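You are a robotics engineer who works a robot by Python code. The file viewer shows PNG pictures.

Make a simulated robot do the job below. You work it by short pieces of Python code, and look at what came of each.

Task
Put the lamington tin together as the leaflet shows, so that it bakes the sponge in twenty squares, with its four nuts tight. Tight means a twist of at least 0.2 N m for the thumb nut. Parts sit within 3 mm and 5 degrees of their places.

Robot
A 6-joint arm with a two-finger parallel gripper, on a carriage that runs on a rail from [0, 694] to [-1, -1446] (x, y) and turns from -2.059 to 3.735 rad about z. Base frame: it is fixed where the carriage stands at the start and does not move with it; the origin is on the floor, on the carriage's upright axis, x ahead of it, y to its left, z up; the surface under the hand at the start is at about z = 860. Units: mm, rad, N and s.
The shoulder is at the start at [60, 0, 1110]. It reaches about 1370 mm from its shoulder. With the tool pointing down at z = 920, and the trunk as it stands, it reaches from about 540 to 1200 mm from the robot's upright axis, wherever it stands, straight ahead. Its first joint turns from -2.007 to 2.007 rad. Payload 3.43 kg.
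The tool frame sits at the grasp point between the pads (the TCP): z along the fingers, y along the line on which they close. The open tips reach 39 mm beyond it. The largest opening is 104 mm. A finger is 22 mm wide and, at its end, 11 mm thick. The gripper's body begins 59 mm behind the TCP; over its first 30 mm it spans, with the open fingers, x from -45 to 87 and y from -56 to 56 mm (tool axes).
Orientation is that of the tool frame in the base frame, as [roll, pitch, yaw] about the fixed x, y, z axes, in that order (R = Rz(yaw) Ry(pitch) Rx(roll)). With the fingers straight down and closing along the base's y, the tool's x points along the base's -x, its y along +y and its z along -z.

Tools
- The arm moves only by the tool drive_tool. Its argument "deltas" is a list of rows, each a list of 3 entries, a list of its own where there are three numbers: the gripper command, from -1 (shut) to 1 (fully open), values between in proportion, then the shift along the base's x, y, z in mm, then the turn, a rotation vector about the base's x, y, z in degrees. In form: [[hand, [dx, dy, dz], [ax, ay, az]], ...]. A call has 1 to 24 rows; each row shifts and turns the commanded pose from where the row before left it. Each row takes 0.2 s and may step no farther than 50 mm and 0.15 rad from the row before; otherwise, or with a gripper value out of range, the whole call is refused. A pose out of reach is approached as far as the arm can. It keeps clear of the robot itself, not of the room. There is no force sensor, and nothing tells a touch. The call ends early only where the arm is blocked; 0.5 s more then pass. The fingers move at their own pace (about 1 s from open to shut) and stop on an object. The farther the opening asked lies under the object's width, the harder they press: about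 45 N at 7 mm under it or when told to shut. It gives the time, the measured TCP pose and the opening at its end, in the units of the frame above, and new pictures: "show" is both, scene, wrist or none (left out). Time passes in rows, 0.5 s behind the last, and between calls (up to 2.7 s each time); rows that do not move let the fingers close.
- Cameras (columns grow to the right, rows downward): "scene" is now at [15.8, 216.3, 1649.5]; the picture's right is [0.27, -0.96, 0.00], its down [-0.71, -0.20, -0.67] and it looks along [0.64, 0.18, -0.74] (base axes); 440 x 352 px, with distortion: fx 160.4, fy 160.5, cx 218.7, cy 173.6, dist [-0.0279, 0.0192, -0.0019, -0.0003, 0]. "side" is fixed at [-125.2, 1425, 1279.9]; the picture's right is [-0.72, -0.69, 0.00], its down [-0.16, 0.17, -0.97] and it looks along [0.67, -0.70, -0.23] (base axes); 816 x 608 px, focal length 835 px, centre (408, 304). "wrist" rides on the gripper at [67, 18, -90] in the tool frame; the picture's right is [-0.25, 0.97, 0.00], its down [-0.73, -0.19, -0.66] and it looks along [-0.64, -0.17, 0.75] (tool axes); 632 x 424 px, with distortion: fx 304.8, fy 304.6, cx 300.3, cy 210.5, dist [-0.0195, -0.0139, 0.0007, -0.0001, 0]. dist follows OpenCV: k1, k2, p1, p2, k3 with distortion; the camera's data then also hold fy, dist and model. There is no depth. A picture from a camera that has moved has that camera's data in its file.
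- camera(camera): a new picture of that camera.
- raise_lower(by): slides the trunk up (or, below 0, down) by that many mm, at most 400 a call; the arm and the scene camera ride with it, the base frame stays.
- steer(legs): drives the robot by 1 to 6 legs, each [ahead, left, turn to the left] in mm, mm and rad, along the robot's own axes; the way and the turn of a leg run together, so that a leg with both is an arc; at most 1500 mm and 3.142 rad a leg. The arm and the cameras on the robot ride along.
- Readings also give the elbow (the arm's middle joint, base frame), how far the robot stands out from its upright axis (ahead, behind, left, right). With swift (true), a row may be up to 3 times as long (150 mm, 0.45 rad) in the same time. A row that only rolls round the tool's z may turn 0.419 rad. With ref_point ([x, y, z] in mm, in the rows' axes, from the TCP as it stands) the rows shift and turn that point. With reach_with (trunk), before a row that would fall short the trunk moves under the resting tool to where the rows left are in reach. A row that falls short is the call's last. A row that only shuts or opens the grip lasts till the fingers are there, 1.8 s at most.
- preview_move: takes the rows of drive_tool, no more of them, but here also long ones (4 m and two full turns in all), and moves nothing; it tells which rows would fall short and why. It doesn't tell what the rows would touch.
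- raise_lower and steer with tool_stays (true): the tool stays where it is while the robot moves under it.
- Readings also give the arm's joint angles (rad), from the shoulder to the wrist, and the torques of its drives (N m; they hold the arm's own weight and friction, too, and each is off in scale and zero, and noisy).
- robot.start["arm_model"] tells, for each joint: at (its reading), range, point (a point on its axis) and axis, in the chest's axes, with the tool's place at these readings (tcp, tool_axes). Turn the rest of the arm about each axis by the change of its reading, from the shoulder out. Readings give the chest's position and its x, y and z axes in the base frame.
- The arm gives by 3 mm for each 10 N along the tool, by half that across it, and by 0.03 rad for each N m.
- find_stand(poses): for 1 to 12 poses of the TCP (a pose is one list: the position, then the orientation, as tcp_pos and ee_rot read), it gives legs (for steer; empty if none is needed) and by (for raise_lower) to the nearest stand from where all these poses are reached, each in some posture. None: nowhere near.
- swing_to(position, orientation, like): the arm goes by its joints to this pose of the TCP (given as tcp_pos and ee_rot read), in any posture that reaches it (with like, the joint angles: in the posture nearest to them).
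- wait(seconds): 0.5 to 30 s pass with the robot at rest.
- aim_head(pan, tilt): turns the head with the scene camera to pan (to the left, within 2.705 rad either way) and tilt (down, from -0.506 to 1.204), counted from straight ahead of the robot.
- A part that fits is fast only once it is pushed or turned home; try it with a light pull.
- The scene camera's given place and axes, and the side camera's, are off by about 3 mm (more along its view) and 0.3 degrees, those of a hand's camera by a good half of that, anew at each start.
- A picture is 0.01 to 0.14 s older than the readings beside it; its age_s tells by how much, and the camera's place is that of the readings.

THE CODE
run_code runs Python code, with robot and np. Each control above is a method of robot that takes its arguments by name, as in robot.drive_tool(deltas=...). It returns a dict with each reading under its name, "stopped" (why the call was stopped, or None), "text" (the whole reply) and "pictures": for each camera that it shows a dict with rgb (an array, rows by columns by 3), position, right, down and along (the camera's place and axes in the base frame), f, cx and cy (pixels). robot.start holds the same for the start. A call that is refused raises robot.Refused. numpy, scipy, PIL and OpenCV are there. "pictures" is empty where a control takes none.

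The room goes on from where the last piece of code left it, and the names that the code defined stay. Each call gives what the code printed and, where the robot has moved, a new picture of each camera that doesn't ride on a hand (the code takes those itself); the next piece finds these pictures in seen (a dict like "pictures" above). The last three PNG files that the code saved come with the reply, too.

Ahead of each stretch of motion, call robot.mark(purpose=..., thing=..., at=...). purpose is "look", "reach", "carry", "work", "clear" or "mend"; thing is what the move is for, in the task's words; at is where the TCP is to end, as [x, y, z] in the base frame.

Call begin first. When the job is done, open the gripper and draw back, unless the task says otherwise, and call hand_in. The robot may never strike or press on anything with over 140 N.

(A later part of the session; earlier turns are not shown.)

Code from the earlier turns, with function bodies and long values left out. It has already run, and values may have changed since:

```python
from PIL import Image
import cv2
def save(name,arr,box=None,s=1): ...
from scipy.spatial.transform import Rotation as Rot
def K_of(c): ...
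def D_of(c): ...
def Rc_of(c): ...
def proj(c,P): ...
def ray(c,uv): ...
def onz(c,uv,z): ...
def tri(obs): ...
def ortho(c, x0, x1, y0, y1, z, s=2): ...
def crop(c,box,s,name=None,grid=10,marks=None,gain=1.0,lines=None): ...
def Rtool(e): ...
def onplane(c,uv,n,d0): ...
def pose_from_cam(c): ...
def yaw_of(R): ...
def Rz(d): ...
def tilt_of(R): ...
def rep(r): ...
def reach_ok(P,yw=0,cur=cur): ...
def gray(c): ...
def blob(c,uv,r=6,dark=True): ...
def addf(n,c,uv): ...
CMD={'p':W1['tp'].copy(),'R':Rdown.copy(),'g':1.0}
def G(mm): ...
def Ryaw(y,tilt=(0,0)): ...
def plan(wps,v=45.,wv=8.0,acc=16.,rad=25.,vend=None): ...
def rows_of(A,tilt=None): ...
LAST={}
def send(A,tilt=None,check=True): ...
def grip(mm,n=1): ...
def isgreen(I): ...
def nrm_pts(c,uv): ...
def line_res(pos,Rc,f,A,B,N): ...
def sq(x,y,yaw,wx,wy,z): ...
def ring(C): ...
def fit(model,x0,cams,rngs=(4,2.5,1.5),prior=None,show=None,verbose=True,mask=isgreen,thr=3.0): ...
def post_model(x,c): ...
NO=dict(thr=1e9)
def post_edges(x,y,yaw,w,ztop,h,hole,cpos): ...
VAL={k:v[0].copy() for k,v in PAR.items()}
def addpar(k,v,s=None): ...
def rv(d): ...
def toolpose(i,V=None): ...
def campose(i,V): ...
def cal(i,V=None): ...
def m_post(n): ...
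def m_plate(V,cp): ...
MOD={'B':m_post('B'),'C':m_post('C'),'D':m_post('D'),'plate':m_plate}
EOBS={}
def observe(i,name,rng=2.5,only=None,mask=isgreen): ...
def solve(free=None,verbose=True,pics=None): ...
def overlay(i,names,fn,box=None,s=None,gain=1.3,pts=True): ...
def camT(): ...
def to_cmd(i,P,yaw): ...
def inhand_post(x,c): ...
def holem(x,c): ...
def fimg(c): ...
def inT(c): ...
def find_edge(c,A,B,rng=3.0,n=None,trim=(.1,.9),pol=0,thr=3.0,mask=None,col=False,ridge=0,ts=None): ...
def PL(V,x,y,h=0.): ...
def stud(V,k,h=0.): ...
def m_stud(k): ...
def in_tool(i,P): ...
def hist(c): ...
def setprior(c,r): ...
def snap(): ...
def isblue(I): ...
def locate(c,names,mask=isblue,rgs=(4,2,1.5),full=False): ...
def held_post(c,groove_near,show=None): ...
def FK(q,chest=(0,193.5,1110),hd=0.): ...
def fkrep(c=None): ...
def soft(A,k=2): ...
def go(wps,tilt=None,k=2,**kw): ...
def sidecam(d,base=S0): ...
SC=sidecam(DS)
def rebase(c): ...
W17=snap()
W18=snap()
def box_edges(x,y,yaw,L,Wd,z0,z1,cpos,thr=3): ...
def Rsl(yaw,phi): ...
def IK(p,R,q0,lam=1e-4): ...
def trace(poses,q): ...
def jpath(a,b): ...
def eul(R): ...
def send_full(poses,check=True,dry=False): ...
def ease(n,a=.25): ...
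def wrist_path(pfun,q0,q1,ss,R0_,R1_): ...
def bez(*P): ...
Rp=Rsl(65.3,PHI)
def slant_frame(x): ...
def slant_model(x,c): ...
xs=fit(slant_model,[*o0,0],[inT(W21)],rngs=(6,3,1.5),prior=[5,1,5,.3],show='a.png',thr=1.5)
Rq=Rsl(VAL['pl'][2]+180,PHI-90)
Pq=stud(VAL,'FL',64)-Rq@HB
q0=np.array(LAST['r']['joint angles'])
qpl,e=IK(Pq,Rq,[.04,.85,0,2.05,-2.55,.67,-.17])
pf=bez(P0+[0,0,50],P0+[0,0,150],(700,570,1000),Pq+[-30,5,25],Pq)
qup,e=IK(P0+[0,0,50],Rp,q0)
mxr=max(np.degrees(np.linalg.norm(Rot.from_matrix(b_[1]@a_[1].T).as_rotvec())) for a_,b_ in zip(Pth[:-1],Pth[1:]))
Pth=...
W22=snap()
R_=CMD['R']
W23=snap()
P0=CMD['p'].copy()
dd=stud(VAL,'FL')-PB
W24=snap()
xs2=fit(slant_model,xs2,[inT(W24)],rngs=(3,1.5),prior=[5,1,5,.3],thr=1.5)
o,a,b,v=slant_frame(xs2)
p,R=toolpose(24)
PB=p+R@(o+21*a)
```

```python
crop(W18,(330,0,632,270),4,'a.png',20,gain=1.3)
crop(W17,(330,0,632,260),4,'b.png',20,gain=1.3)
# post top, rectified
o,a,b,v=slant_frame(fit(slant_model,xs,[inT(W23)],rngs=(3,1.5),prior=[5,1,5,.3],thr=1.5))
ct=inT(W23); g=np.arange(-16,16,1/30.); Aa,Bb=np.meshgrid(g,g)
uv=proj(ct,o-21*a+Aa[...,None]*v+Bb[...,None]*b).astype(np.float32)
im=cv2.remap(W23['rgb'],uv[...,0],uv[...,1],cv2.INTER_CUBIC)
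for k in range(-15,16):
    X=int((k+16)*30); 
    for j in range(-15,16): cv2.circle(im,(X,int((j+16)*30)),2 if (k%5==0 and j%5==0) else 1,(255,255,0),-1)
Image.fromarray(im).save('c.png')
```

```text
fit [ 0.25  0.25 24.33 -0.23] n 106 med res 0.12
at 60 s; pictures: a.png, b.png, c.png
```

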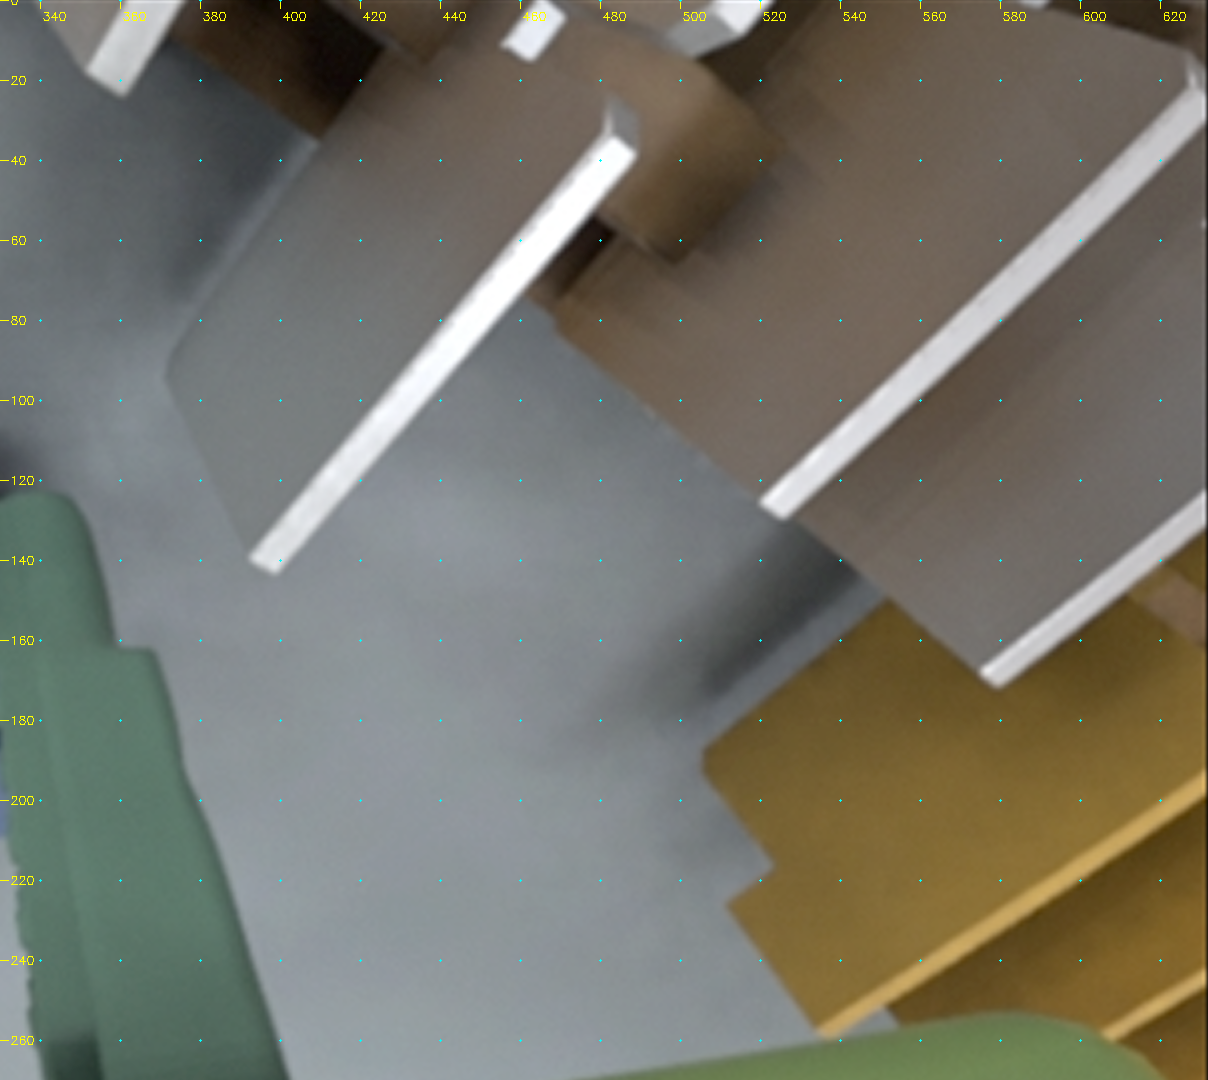

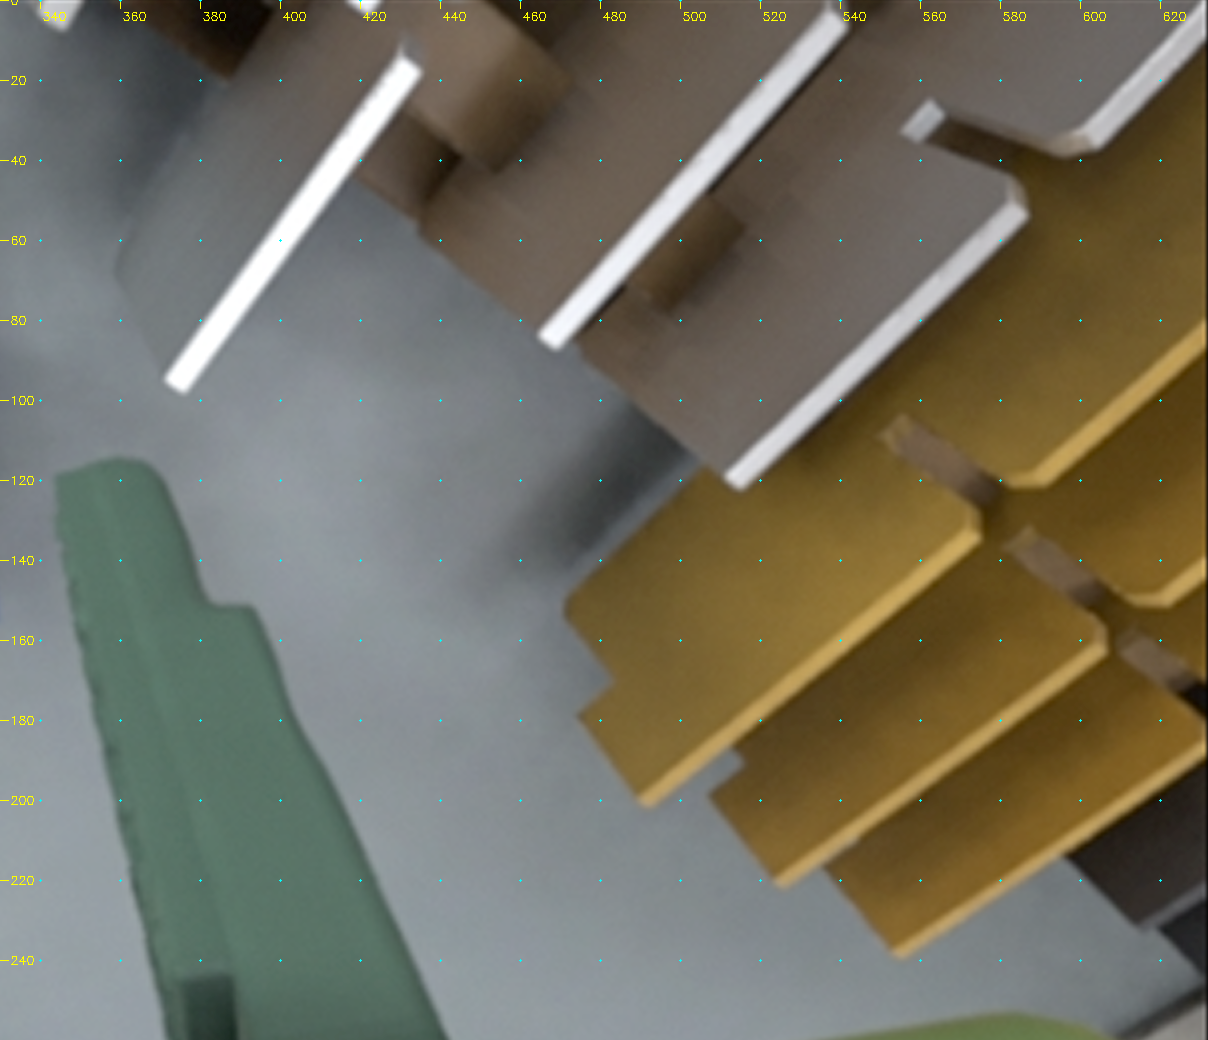

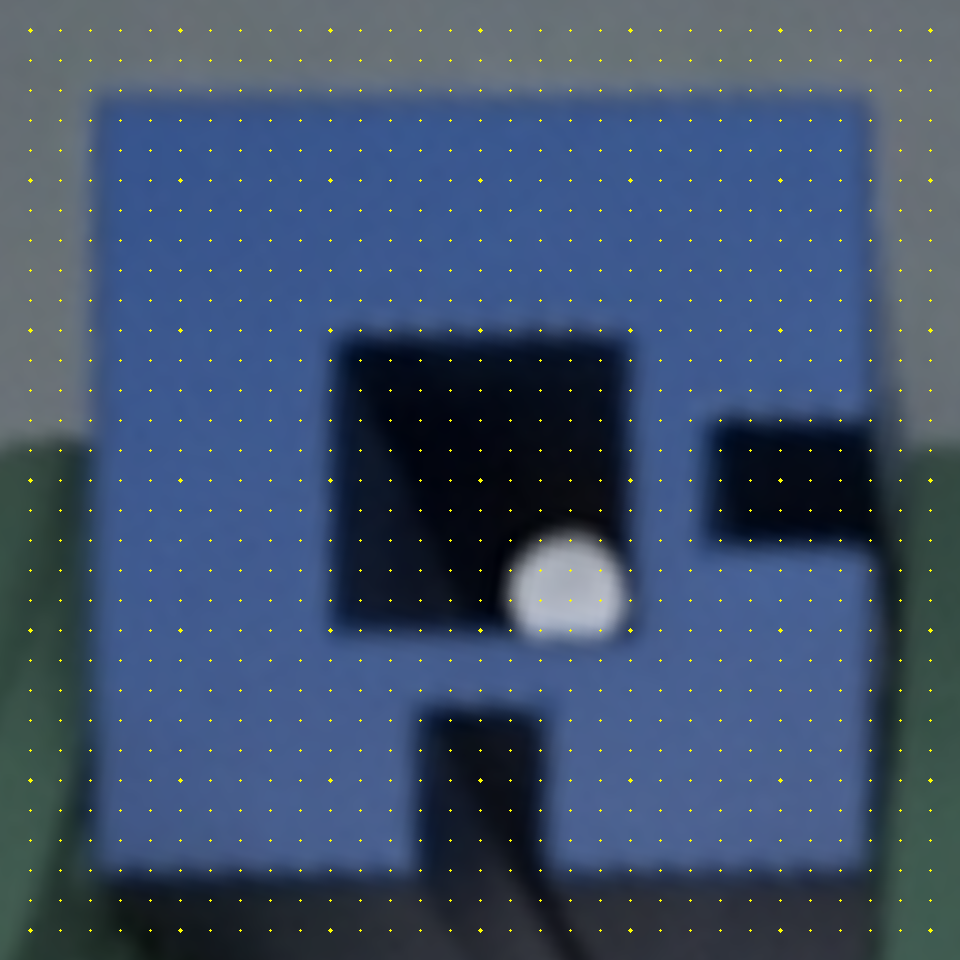

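```python
c17,c18,c15,c20=cal(17),cal(18),cal(15),cal(20)
for n,a,b in [('w2 end',(373.5,96.7),(395.7,141.5)),('w3 end',(467,85.5),(523,128)),('w4 end',(513,120.7),(577.3,170)),('g1 end',(491,201),(535,258.7)),('w2 cham',(432.5,16.5),(486,36.5)),('g1 tab',(474.3,178.7),(511.5,226.3)),('g1 notch',(483,170.3),(523,216.3)),('g1 bot',(470.7,152.5),(505.3,191))]:
    print(n,*tri([(c17,a),(c18,b)]))
def elev(c,x,y0,y1,z0,z1,s=8):
    Y,Z=np.meshgrid(np.arange(y1,y0,-1/s),np.arange(z1,z0,-1/s)); uv=proj(c,np.stack([np.full_like(Y,x),Y,Z],-1)).astype(np.float32)
    im=np.ascontiguousarray(cv2.remap(c['rgb'],uv[...,0],uv[...,1],cv2.INTER_CUBIC))
    im=np.clip(255*(im/255.)**(1/1.4),0,255).astype(np.uint8)
    for y in range(int(np.ceil(y0/10)*10),int(y1),10):
        cv2.putText(im,str(y),(int((y1-y)*s),12),0,.4,(255,255,0),1)
        for z in range(int(np.ceil(z0/10)*10),int(z1),10): cv2.circle(im,(int((y1-y)*s),int((z1-z)*s)),1,(0,255,255),-1)
    for z in range(int(np.ceil(z0/10)*10),int(z1),10): cv2.putText(im,str(z),(2,int((z1-z)*s)),0,.4,(255,255,0),1)
    return im
Image.fromarray(np.vstack([elev(c17,694.5,665,785,855,915,10),elev(c17,662,665,785,855,915,10)])).save('a.png')
Image.fromarray(np.vstack([elev(SC,569.5,680,940,850,920,5.5),elev(SC,695,670,930,850,920,5.5),elev(SC,880,670,930,850,920,5.5)])).save('b.png')
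```

```text
w2 end [602.84 687.04 910.02] [array([ 1.32, -0.73]), array([-1.85,  0.92])]
w3 end [631.7  709.69 911.31] [array([ 0.49, -0.53]), array([-0.75,  0.68])]
w4 end [662.12 709.67 910.31] [array([ 0.56, -0.53]), array([-0.82,  0.63])]
g1 end [694.47 673.85 908.51] [array([ 0.54, -0.3 ]), array([-0.71,  0.32])]
w2 cham [600.64 719.97 914.82] [array([ 0.35, -0.73]), array([-0.61,  1.05])]
g1 tab [691.57 674.54 890.49] [array([ 0.6 , -0.36]), array([-0.77,  0.39])]
g1 notch [692.49 680.83 889.07] [array([ 0.72, -0.47]), array([-0.94,  0.53])]
g1 bot [691.06 682.03 872.13] [array([ 0.69, -0.49]), array([-0.88,  0.55])]
at 60 s; pictures: a.png, b.png
```

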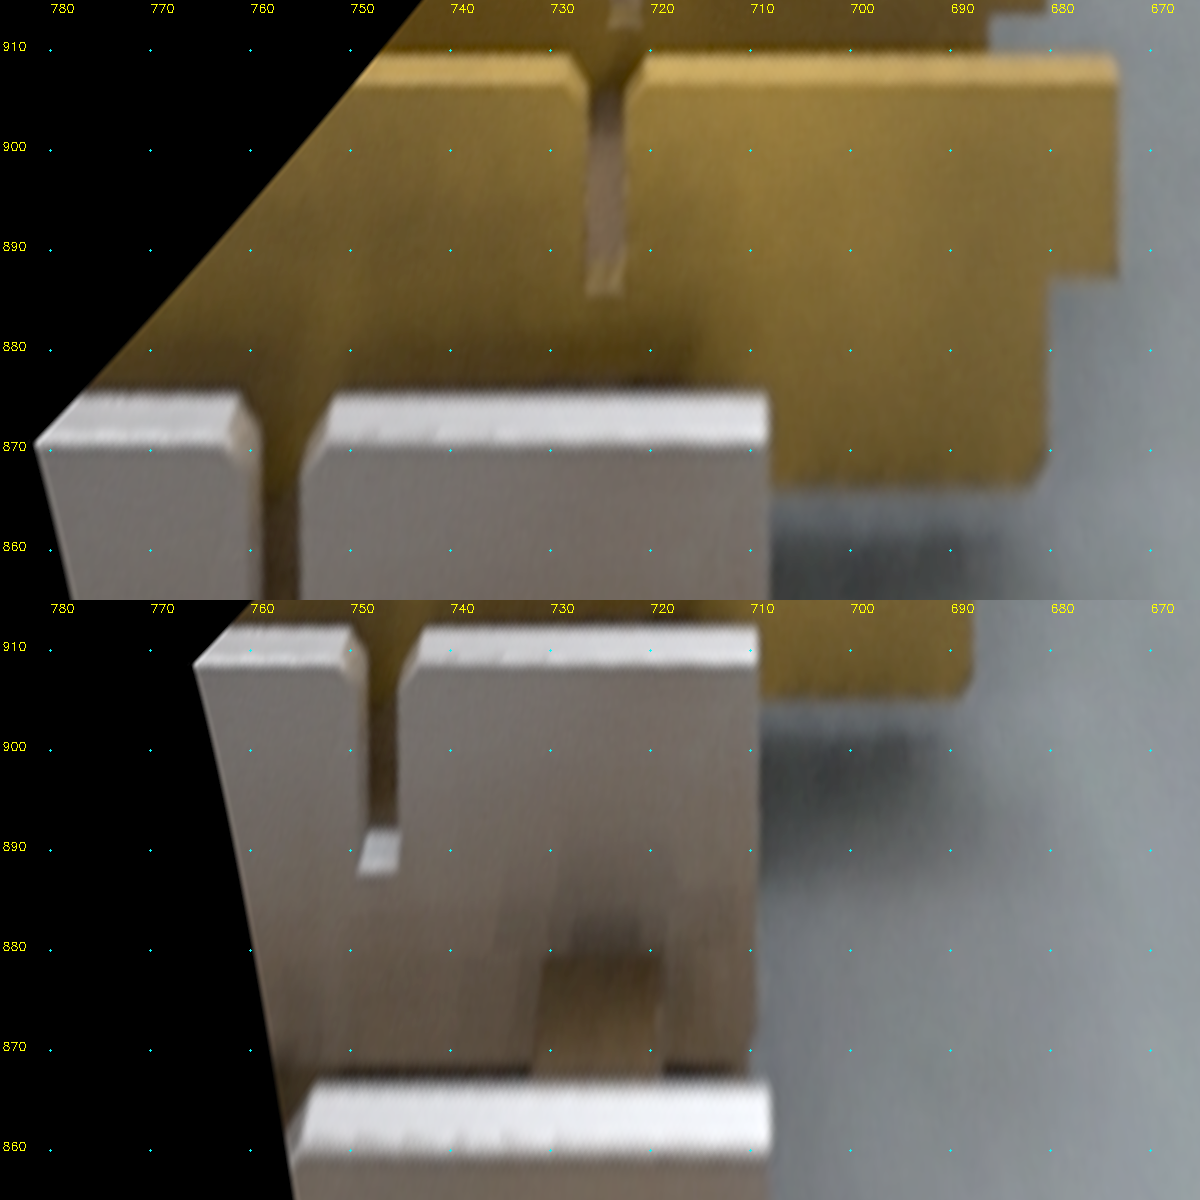

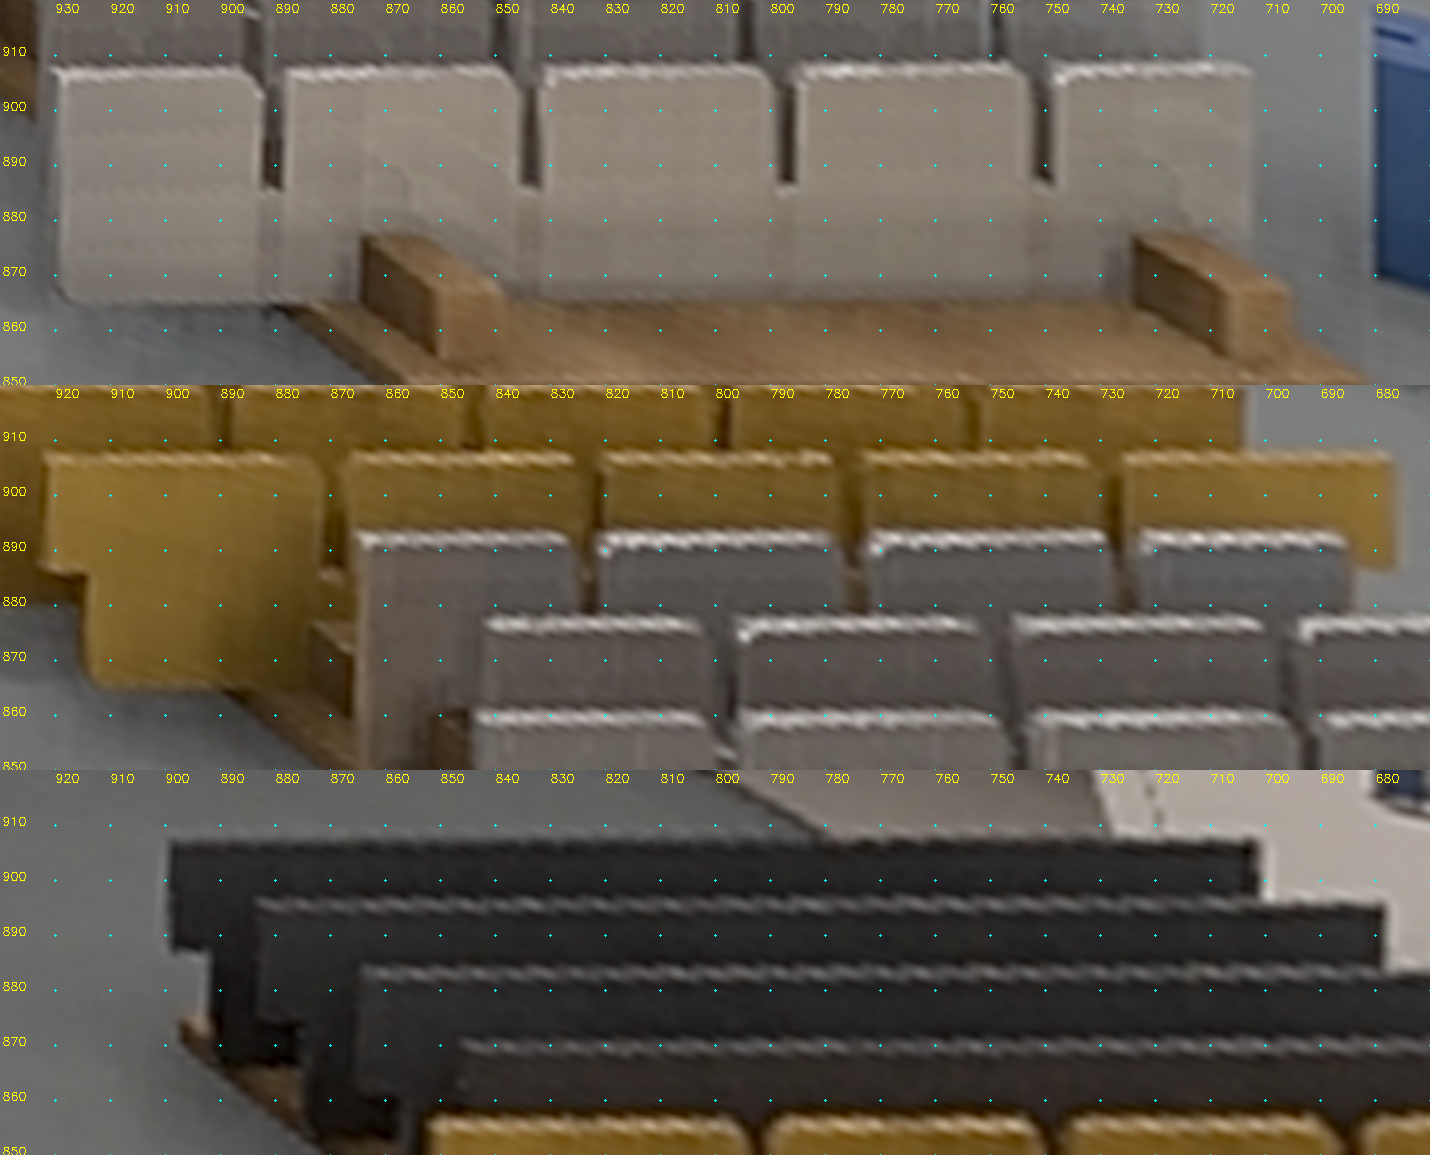

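```python
robot.mark(purpose='clear',thing='corner post',at=list(CMD['p']+[-25,0,60]))
send_full([(CMD['p'],CMD['R'],G(42))],check=False)
W25=snap()
P0=CMD['p'].copy(); R0_=CMD['R']; q0=np.array(LAST['r']['joint angles'])
Pe=np.array([571,817,950.]); Re=Ryaw(90)
qe,e=IK(Pe,Re,[-.33,.9,0,1.7,0,.55,-.66]); print(qe,e)
Pu=P0+[-20,0,45]; qu,e=IK(Pu,R0_,q0)
pf=bez(Pu,Pu+[-25,0,70],(640,760,1010),Pe+[0,-5,35],Pe)
ss=ease(21,.18)
Pth=[(P0+np.array(d),R0_) for d in ([-2.5,0,5],[-9,0,20],[-19,0,42])]+wrist_path(pf,qu,qe,ss,R0_,Re)
gs=[G(42)]*3+[G(42-24*np.clip((s_-.15)*2,0,1)) for s_ in ss]
for P,R in Pth[::2]: print(P,'tip',P+R[:,2]*27,'cam',P+R@[87,18,-80],'back',P+R@[-45,0,-70])
poses=[(P,R,g) for (P,R),g in zip(Pth,gs)]
send_full(poses,dry=True)
```

```text
1 rows; cmd [815.94 518.15 900.66]
t 61.0 tcp [816.7, 521.0, 900.1] yaw -176.35 tilt [  3.08 -49.98   0.  ] gap 42.4 stop None tq [-2.17, -49.29, -1.96, -6.21, -0.42, 0.5, -0.31]
q [0.042, 0.93, 0.0, 2.054, -2.594, 0.735, -0.108] rot err [-0.09 -0.08 -0.22]
pic 25 tool by cam [816.01 520.58 901.3 ] yaw -176.33 tilt [  3.08 -49.77   0.  ]
[-0.33  0.86  0.    1.7  -0.    0.58 -0.66] 3.353829637316989e-07
[813.44 518.15 905.66] tip [834.07 519.53 888.31] cam [ 809.29  499.83 1023.73] back [731.07 512.64 916.18]
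[796.94 518.15 942.66] tip [817.57 519.53 925.31] cam [ 792.79  499.83 1060.73] back [714.57 512.64 953.18]
[793.17 518.96 952.14] tip [813.85 519.59 934.8 ] cam [ 788.23  500.15 1070.1 ] back [710.64 516.8  962.63]
[775.27 536.97 973.61] tip [795.74 535.04 956.12] cam [ 767.98  515.22 1090.94] back [693.41 546.98 984.74]
[744.38 579.33 989.57] tip [763.98 575.33 971.44] cam [ 735.91  551.88 1105.62] back [ 665.28  601.13 1003.48]
[707.78 632.95 997.19] tip [725.93 627.72 977.9 ] cam [ 699.49  597.34 1111.01] back [ 633.28  664.62 1016.47]
[669.99 688.03 998.06] tip [686.06 682.29 977.13] cam [ 662.75  642.27 1108.27] back [ 602.27  727.89 1025.44]
[634.83 737.26 993.56] tip [648.12 731.67 970.73] cam [ 628.76  680.4  1098.56] back [ 576.69  783.38 1031.22]
[605.4  775.84 984.89] tip [615.26 771.04 960.22] cam [ 599.51  708.15 1083.26] back [ 560.13  825.79 1033.69]
[584.12 801.48 973.02] tip [590.1  798.08 946.91] cam [ 576.16  724.32 1063.99] back [ 554.95  852.31 1032.11]
[572.79 814.3  958.96] tip [574.88 812.88 932.07] cam [ 559.52  730.05 1042.73] back [ 561.83  862.56 1025.86]
[571.   816.93 950.49] tip [571.11 816.85 923.49] cam [ 553.29  730.04 1030.68] back [ 570.43  862.13 1020.35]
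24 (np.float64(33.75381751918012), np.float64(7.525764904380179)) would fall short: row 18 (row 18: the arm would meet the robot's body; short by 19.0 mm and 0.122 rad; another posture of the arm reaches the last pose; with reach_with the robot looks for a place from which the rows are in reach)
at 61 s; pictures: scene, side
```

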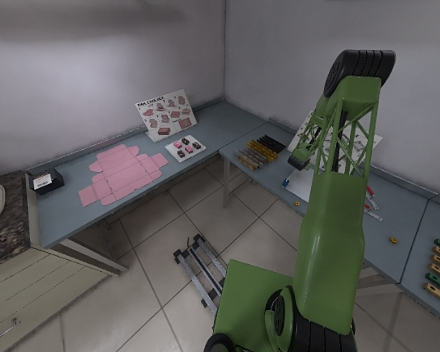

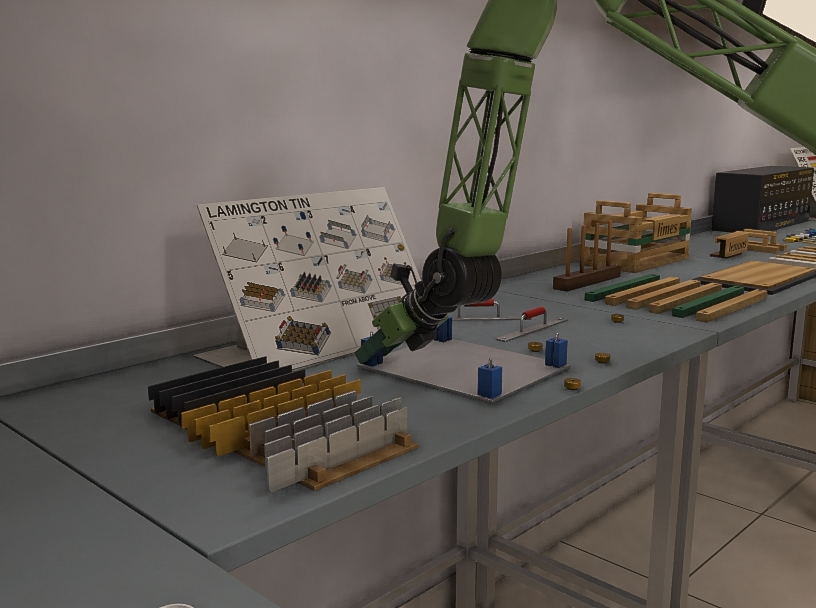

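```python
pf0=bez(Pu,Pu+[-25,0,70],(700,600,1010),Pe+[10,-25,45],Pe)
pf=lambda s_: pf0(s_**1.25)
Pth=[(P0+np.array(d),R0_) for d in ([-2.5,0,5],[-9,0,20],[-19,0,42])]+wrist_path(pf,qu,qe,ease(21,.2),R0_,Re)
poses=[(P,R,g) for (P,R),g in zip(Pth,gs)]
q=qu.copy()
for P,R in Pth[3:]: q,e=IK(P,R,q); print(P,q[[0,4,5]],end=' | ')
send_full(poses,dry=True)
robot.mark(purpose='reach',thing='long wall',at=[571,817,906])
send_full(poses)
CMD['yaw']=90.; CMD['tilt']=np.zeros(2)
W26=snap(); hist(W26); fkrep()
save('a.png',W26['rgb'],None,2.4)
```

```text
[795.86 518.15 945.86] [ 0.03 -2.56  0.71] | [795.13 518.18 947.83] [ 0.02 -2.52  0.71] | [792.81 518.56 953.4 ] [ 0.01 -2.42  0.71] | [788.16 520.3  962.2 ] [-0.01 -2.28  0.7 ] | [781.37 524.36 971.6 ] [-0.04 -2.13  0.69] | [772.69 531.21 980.09] [-0.06 -1.97  0.68] | [762.03 541.24 987.28] [-0.08 -1.82  0.67] | [749.37 554.73 992.98] [-0.11 -1.67  0.67] | [734.74 571.79 997.08] [-0.14 -1.51  0.66] | [718.27 592.39 999.53] [-0.16 -1.36  0.65] | [ 700.2   616.3  1000.34] [-0.19 -1.21  0.64] | [680.87 643.08 999.54] [-0.22 -1.05  0.63] | [660.77 672.06 997.14] [-0.25 -0.9   0.63] | [640.51 702.28 993.18] [-0.28 -0.75  0.62] | [620.89 732.54 987.64] [-0.3  -0.6   0.61] | [602.86 761.28 980.52] [-0.32 -0.44  0.6 ] | [587.56 786.61 971.73] [-0.33 -0.29  0.59] | [577.09 804.93 962.11] [-0.34 -0.15  0.59] | [572.43 813.82 954.47] [-0.33 -0.05  0.58] | [571.16 816.62 950.66] [-0.33 -0.01  0.58] | [571. 817. 950.] [-0.33 -0.    0.58] | 24 (np.float64(36.60110595301156), np.float64(6.876589333453467)) every row is in reach
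24 rows; cmd [571. 817. 950.]
t 66.2 tcp [569.7, 818.8, 948.5] yaw 90.10 tilt [ 0.   -0.03  0.  ] gap 18.3 stop None tq [-1.47, -50.03, -1.09, -12.86, -0.46, -0.5, -0.24]
q [-0.332, 0.862, 0.0, 1.702, 0.0, 0.579, -0.665] rot err [ 0.   -0.03  0.1 ]
pic 26 tool by cam [570.36 818.25 950.57] yaw 90.17 tilt [0.06 0.02 0.  ]
actual-cmd [-0.97  1.53 -0.47  0.14  0.03 -0.01]
q [-0.332, 0.862, 0.0, 1.702, 0.0, 0.579, -0.665] FK-cmd [-2.09  1.27 -0.7 ] 0.17 [-0.06  0.05]
at 66 s; pictures: scene, side, a.png
```

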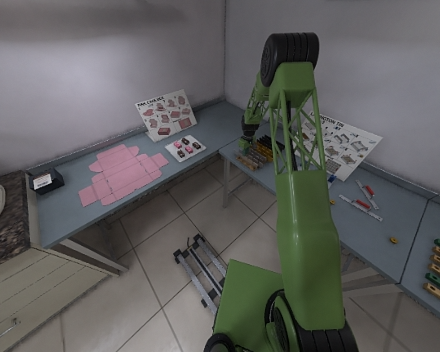

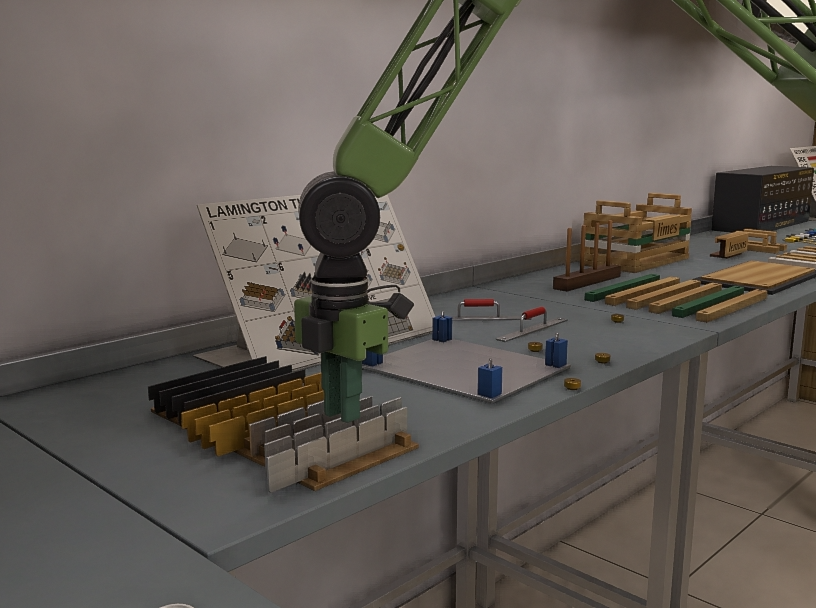

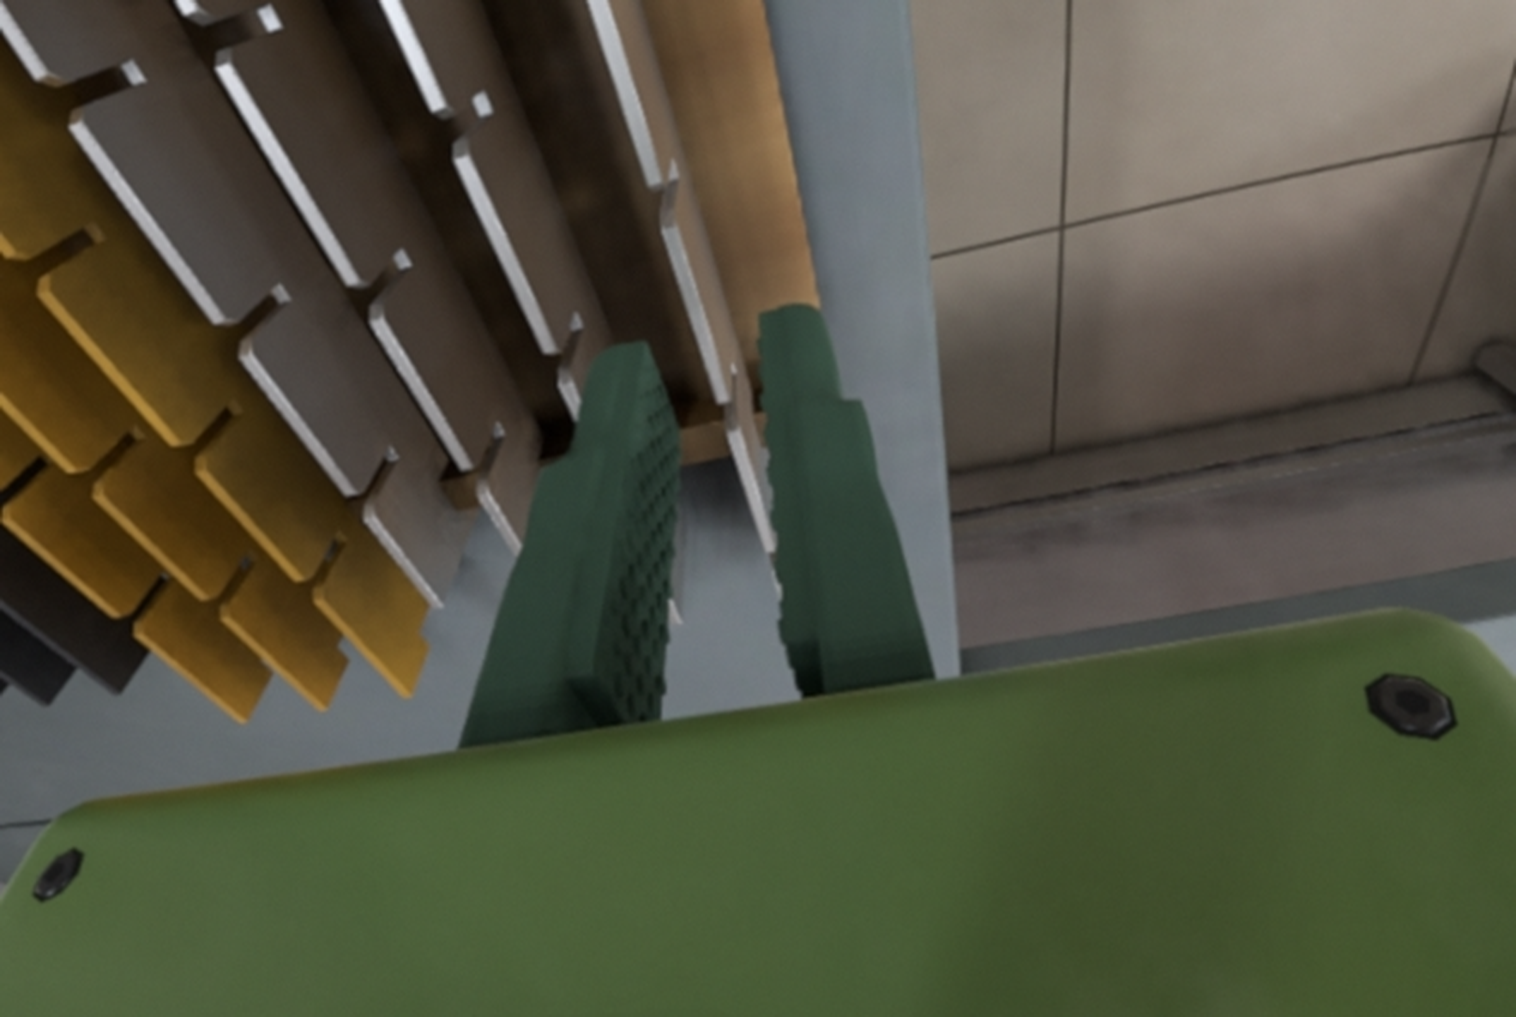

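```python
KIND={'L':dict(L=217.,T=3.,H=42.,slots=[-1.5,-.5,.5,1.5]),'S':dict(L=170.,T=3.,H=42.,slots=[-1,0,1]),'G':dict(L=245.,T=2.,H=41.,slots=[-1.5,-.5,.5,1.5]),'K':dict(L=198.,T=2.,H=41.,slots=[])}
addpar('stdim',[47.,3.7,217.,170.,245.,198.,3.,2.],[.15,.5,1.5,1.5,1.5,1.5,.2,.2])  # pitch, half mouth, lengths, thicknesses
def strip_edges(o,es,et,kind,V,thr=6):
    d=V['stdim']; L=d[2+'LSGK'.index(kind)]; T=d[6] if kind in 'LS' else d[7]
    cuts=[-L/2]
    for s in KIND[kind]['slots']: cuts+=[s*d[0]-d[1],s*d[0]+d[1]]
    cuts.append(L/2); E=[]
    if kind=='K': cuts=[-L/2,-L/6,-L/6,L/6,L/6,L/2]
    for j,(a,b) in enumerate(zip(cuts[::2],cuts[1::2])):
        c_=[o+es*a-et*T/2,o+es*b-et*T/2,o+es*b+et*T/2,o+es*a+et*T/2]   # counter-clockwise from above
        sh=dict(trim=(.35,.65),n=2,pol=-1,thr=thr)
        E+=[(c_[0],c_[1],dict(pol=-1,thr=thr,n=10)),(c_[1],c_[2],sh if kind!='K' or j==2 else NO),(c_[2],c_[3],dict(pol=-1,thr=thr,n=10)),(c_[3],c_[0],sh if kind!='K' or j==0 else NO)]
    return E
def m_strip(n,kind):
    def f(V,cp):
        x=V[n]; a=np.radians(x[2]); es=np.array([np.cos(a),np.sin(a),0]); et=np.array([-es[1],es[0],0])
        return strip_edges(np.array([x[0],x[1],V['zt'][0]+V['rk'][0]+KIND[kind]['H']]),es,et,kind,V,thr=6 if kind!='K' else 2.5)
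    return f
addpar('rk',[6.],[1.])
RK=dict(L1=(571,817),L2=(602.5,796.5),S1=(632.5,795.5),S2=(663.5,795.5),G1=(695,796),G2=(726,796),G3=(757,796),K1=(788,796),K2=(819,796),K3=(850,796),K4=(881,796))
for n,(x,y) in RK.items(): addpar(n,[x,y,90.]); MOD[n]=m_strip(n,n[0])
overlay(26,list(RK),'a.png',(0,0,400,330),pts=False)
overlay(17,list(RK),'b.png',(300,0,632,280),pts=False)
```

```text
at 66 s; pictures: a.png, b.png
```

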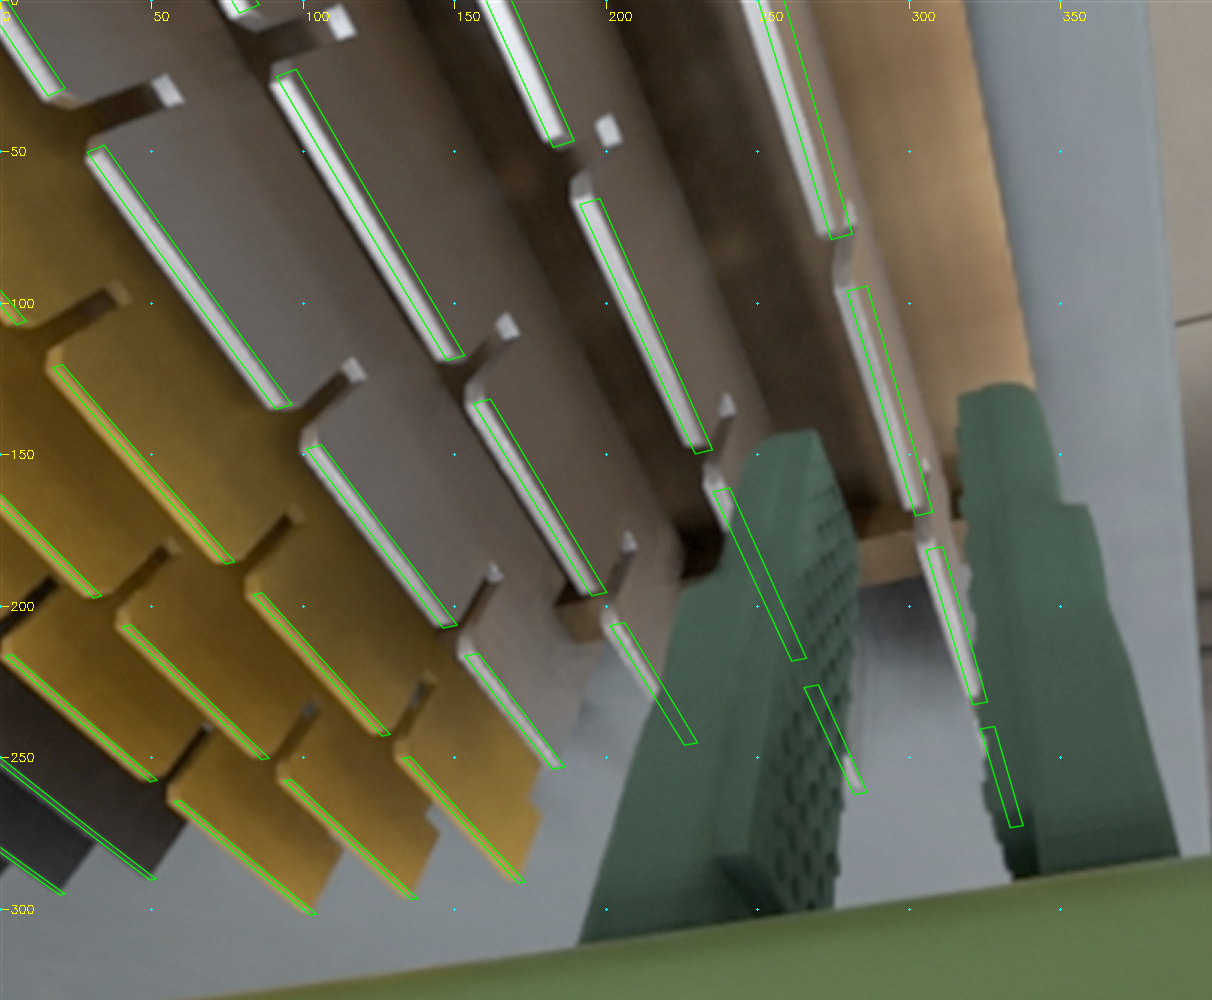

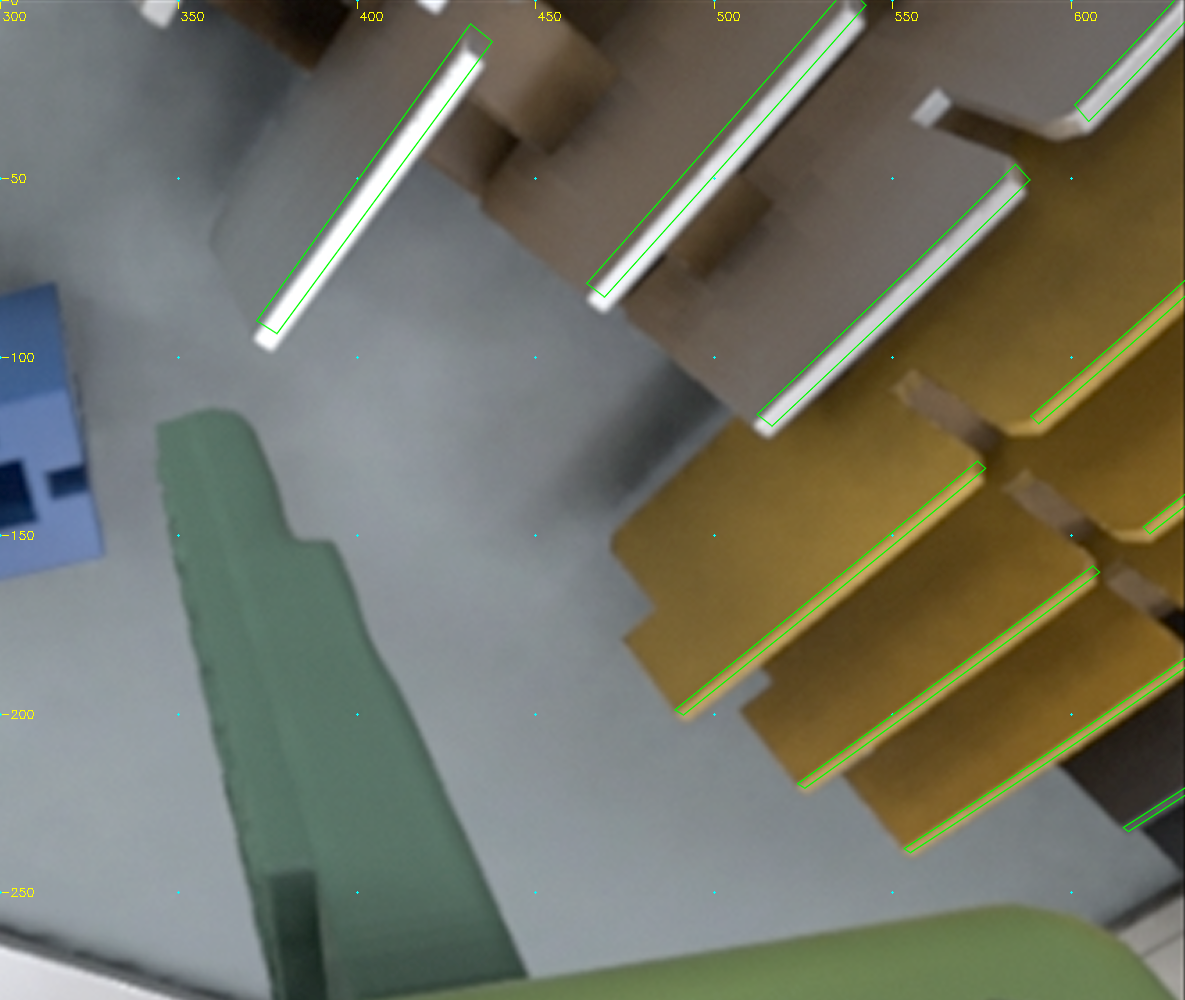

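```python
KEY=[0,1,2,3,4,5,10,12,14,15,17,18,19,22,23,26]
observe(18,'A',3)
for rg in (5,3,1.5):
    for i in (17,18,26):
        for n in RK: observe(i,n,rg)
    for i in (22,23):
        for n in ('K1','K2','K3','K4'): observe(i,n,rg)
    EOBS.pop((18,'A'),None)
    solve(verbose=['he_t','he_r','zt','pl','pldim','sdim','stdim','rk','c26','c17','c18']+list(RK) if rg==1.5 else False,pics=KEY)
print({k:v for k,v in solve.res.items() if k[1] in RK})
overlay(26,list(RK),'a.png',(0,0,400,330))
overlay(22,list(RK),'b.png',(0,100,160,330))
```

```text
he_t [-0.14  1.12 -0.86] +- [0.22 0.18 0.51]
he_r [ 0.08 -0.13  0.01] +- [0.03 0.03 0.04]
zt [860.01] +- [0.56]
pl [722.52 419.88   3.77] +- [0.21 0.15 0.04]
pldim [270.09 223.25   5.86] +- [0.25 0.2  0.25]
sdim [17.49  9.01  5.59] +- [0.04 0.04 0.06]
c17 [-0.44  0.98  0.36 -0.07 -0.13  0.01] +- [0.22 0.27 0.21 0.05 0.05 0.03]
c18 [ 0.26 -0.56  0.34  0.08  0.11  0.03] +- [0.24 0.26 0.25 0.05 0.05 0.05]
c26 [-0.38 -0.17 -0.62 -0.04  0.02 -0.02] +- [0.33 0.34 0.26 0.05 0.05 0.04]
stdim [ 46.89   3.96 217.53 170.82 245.25 198.     2.85   2.92] +- [0.1  0.02 0.45 0.35 0.51 1.5  0.03 0.04]
rk [5.41] +- [0.39]
L1 [572.75 815.74  90.45] +- [0.28 0.31 0.07]
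L2 [603.91 795.09  90.13] +- [0.28 0.28 0.07]
S1 [634.76 795.08  90.05] +- [0.3  0.28 0.07]
S2 [665.58 795.09  89.98] +- [0.34 0.29 0.07]
G1 [697.59 795.41  90.03] +- [0.38 0.29 0.07]
G2 [728.68 795.43  90.02] +- [0.43 0.3  0.08]
G3 [759.71 795.44  90.02] +- [0.48 0.33 0.1 ]
K1 [790.74 796.16  89.98] +- [0.41 1.   0.22]
K2 [817.53 793.66  89.1 ] +- [0.89 0.81 0.63]
K3 [853.05 796.27  90.03] +- [0.62 0.99 0.32]
K4 [884.19 796.28  89.91] +- [0.75 0.98 0.4 ]
{(17, 'L1'): (2, 0.25), (17, 'L2'): (24, 0.31), (17, 'S1'): (24, 0.16), (17, 'S2'): (32, 0.09), (17, 'G1'): (34, 0.07), (17, 'G2'): (24, 0.06), (17, 'G3'): (22, 0.06), (17, 'K2'): (2, 0.05), (18, 'L1'): (2, 0.01), (18, 'L2'): (26, 0.25), (18, 'S1'): (22, 0.08), (18, 'S2'): (12, 0.13), (18, 'G1'): (18, 0.14), (18, 'G2'): (6, 0.06), (26, 'L1'): (61, 0.11), (26, 'L2'): (43, 0.11), (26, 'S1'): (63, 0.13), (26, 'S2'): (79, 0.18), (26, 'G1'): (74, 0.09), (26, 'G2'): (60, 0.08), (26, 'G3'): (46, 0.08), (26, 'K1'): (10, 0.06), (22, 'K1'): (17, 0.19), (22, 'K2'): (10, 0.35), (22, 'K3'): (15, 0.08), (22, 'K4'): (12, 0.05), (23, 'K4'): (2, 0.26)}
at 66 s; pictures: a.png, b.png
```

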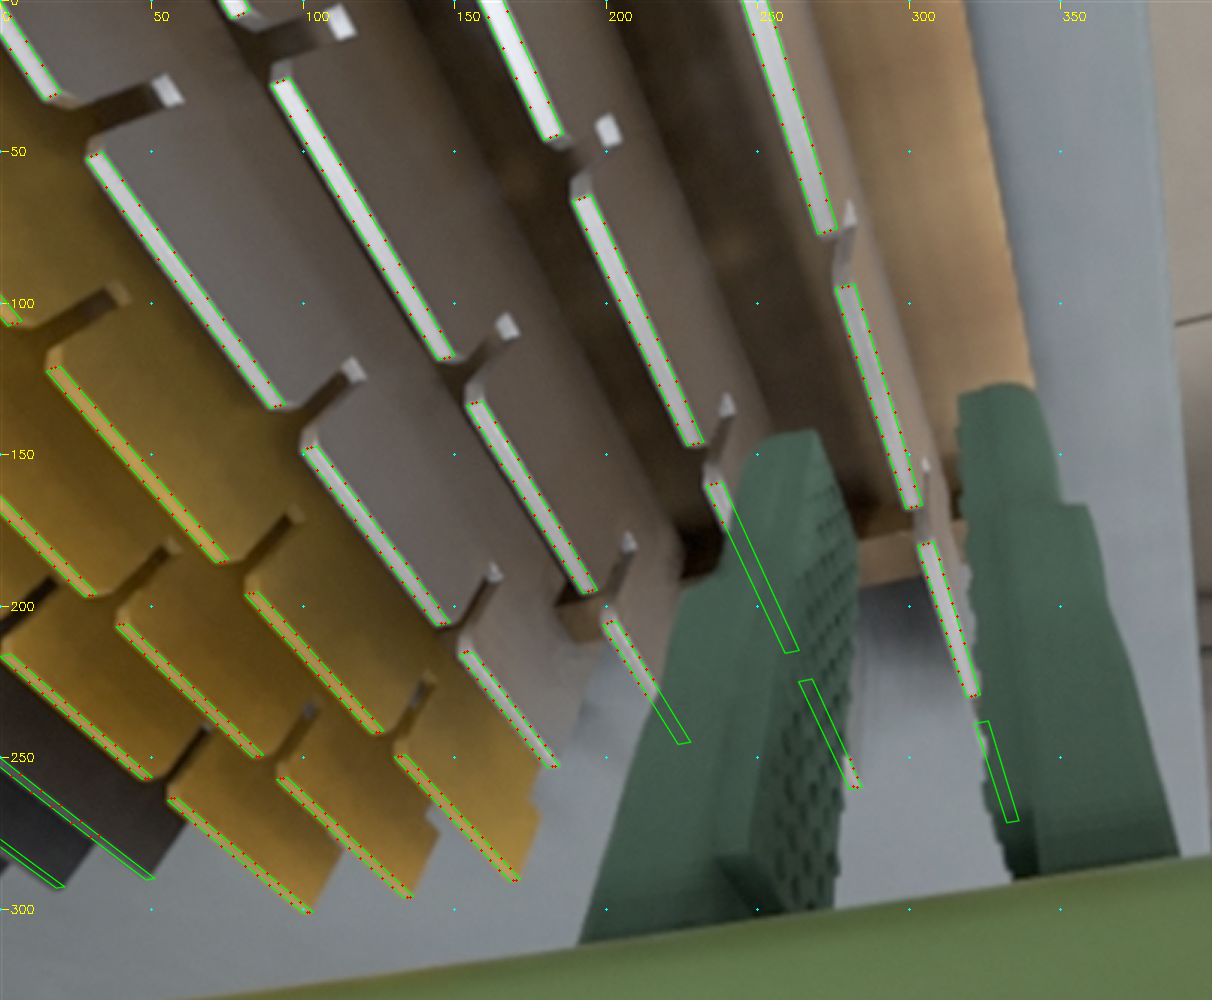

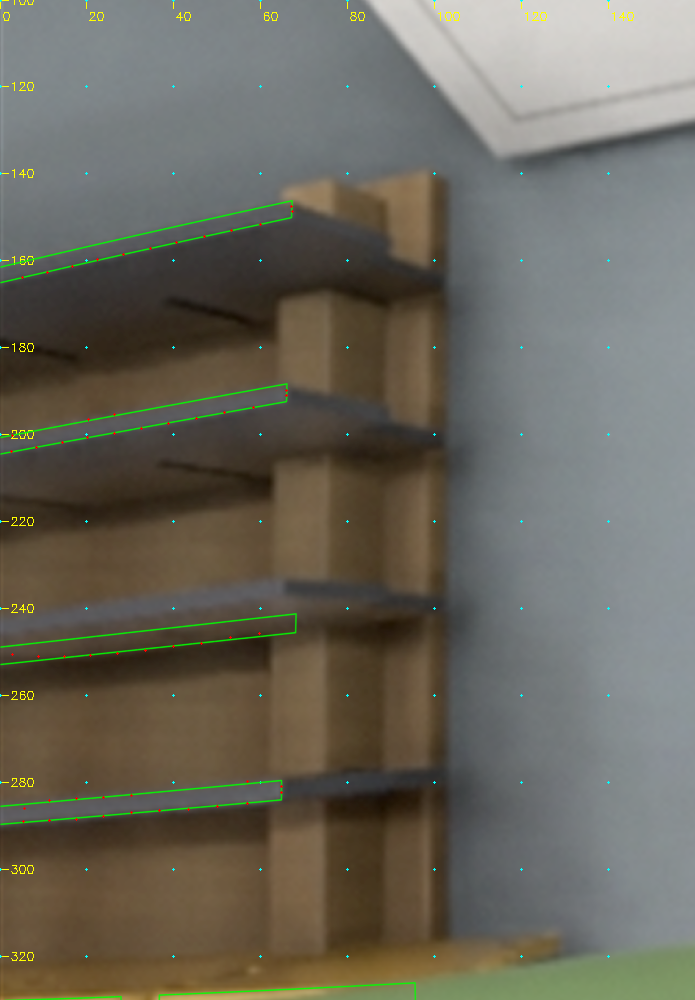

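```python
for k in list(EOBS):
    if k[1]=='K2': EOBS.pop(k)
addpar('K2',[821.8,796,90])
t=to_cmd(26,[VAL['L1'][0],VAL['L1'][1],906],90.3); print(t)
go([(t[0],t[1],t[2]+25,t[3],16,20),(t[0],t[1],t[2],t[3],14,20)],rad=8,k=1)
grip(0)
W27=snap()
for rg in (4,2,1.5):
    for n in ('L2','S1','S2','G1','G2','G3'): observe(27,n,rg)
    solve(free=['c27'],pics=[27],verbose=False)
hist(W27); print(solve.res)
overlay(27,list(RK),'a.png',(0,0,400,330))
```

```text
[573.77 814.66 906.05  90.15]
5 rows; cmd [573.77 814.66 906.05] yaw 90.15
t 67.4 tcp [571.7, 817.6, 907.2] yaw 90.27 tilt [-0.    0.03 -0.  ] gap 14.4 stop None tq [-0.38, -52.97, -0.34, -12.0, -0.33, -0.41, -0.22]
q [-0.326, 0.913, 0.0, 1.705, 0.0, 0.525, -0.67] FK-cmd [-0.55  0.9  -0.66] -0.04 [-0.06  0.05]
1 rows; cmd [573.77 814.66 906.05] yaw 90.15
t 68.2 tcp [571.7, 817.7, 906.9] yaw 90.27 tilt [-0.    0.03 -0.  ] gap 2.9 stop None tq [-0.96, -51.91, -0.23, -11.48, -0.41, -0.43, -0.26]
pic 27 tool by cam [571.82 815.76 906.5 ] yaw 90.15 tilt [ 0.07 -0.06 -0.  ]
actual-cmd [-0.65  1.79  0.43  0.06 -0.01  0.16]
{(27, 'L2'): (42, 0.15), (27, 'S1'): (69, 0.22), (27, 'S2'): (55, 0.25), (27, 'G1'): (41, 0.23), (27, 'G2'): (29, 0.06), (27, 'G3'): (12, 0.2)}
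at 68 s; pictures: scene, side, a.png
```

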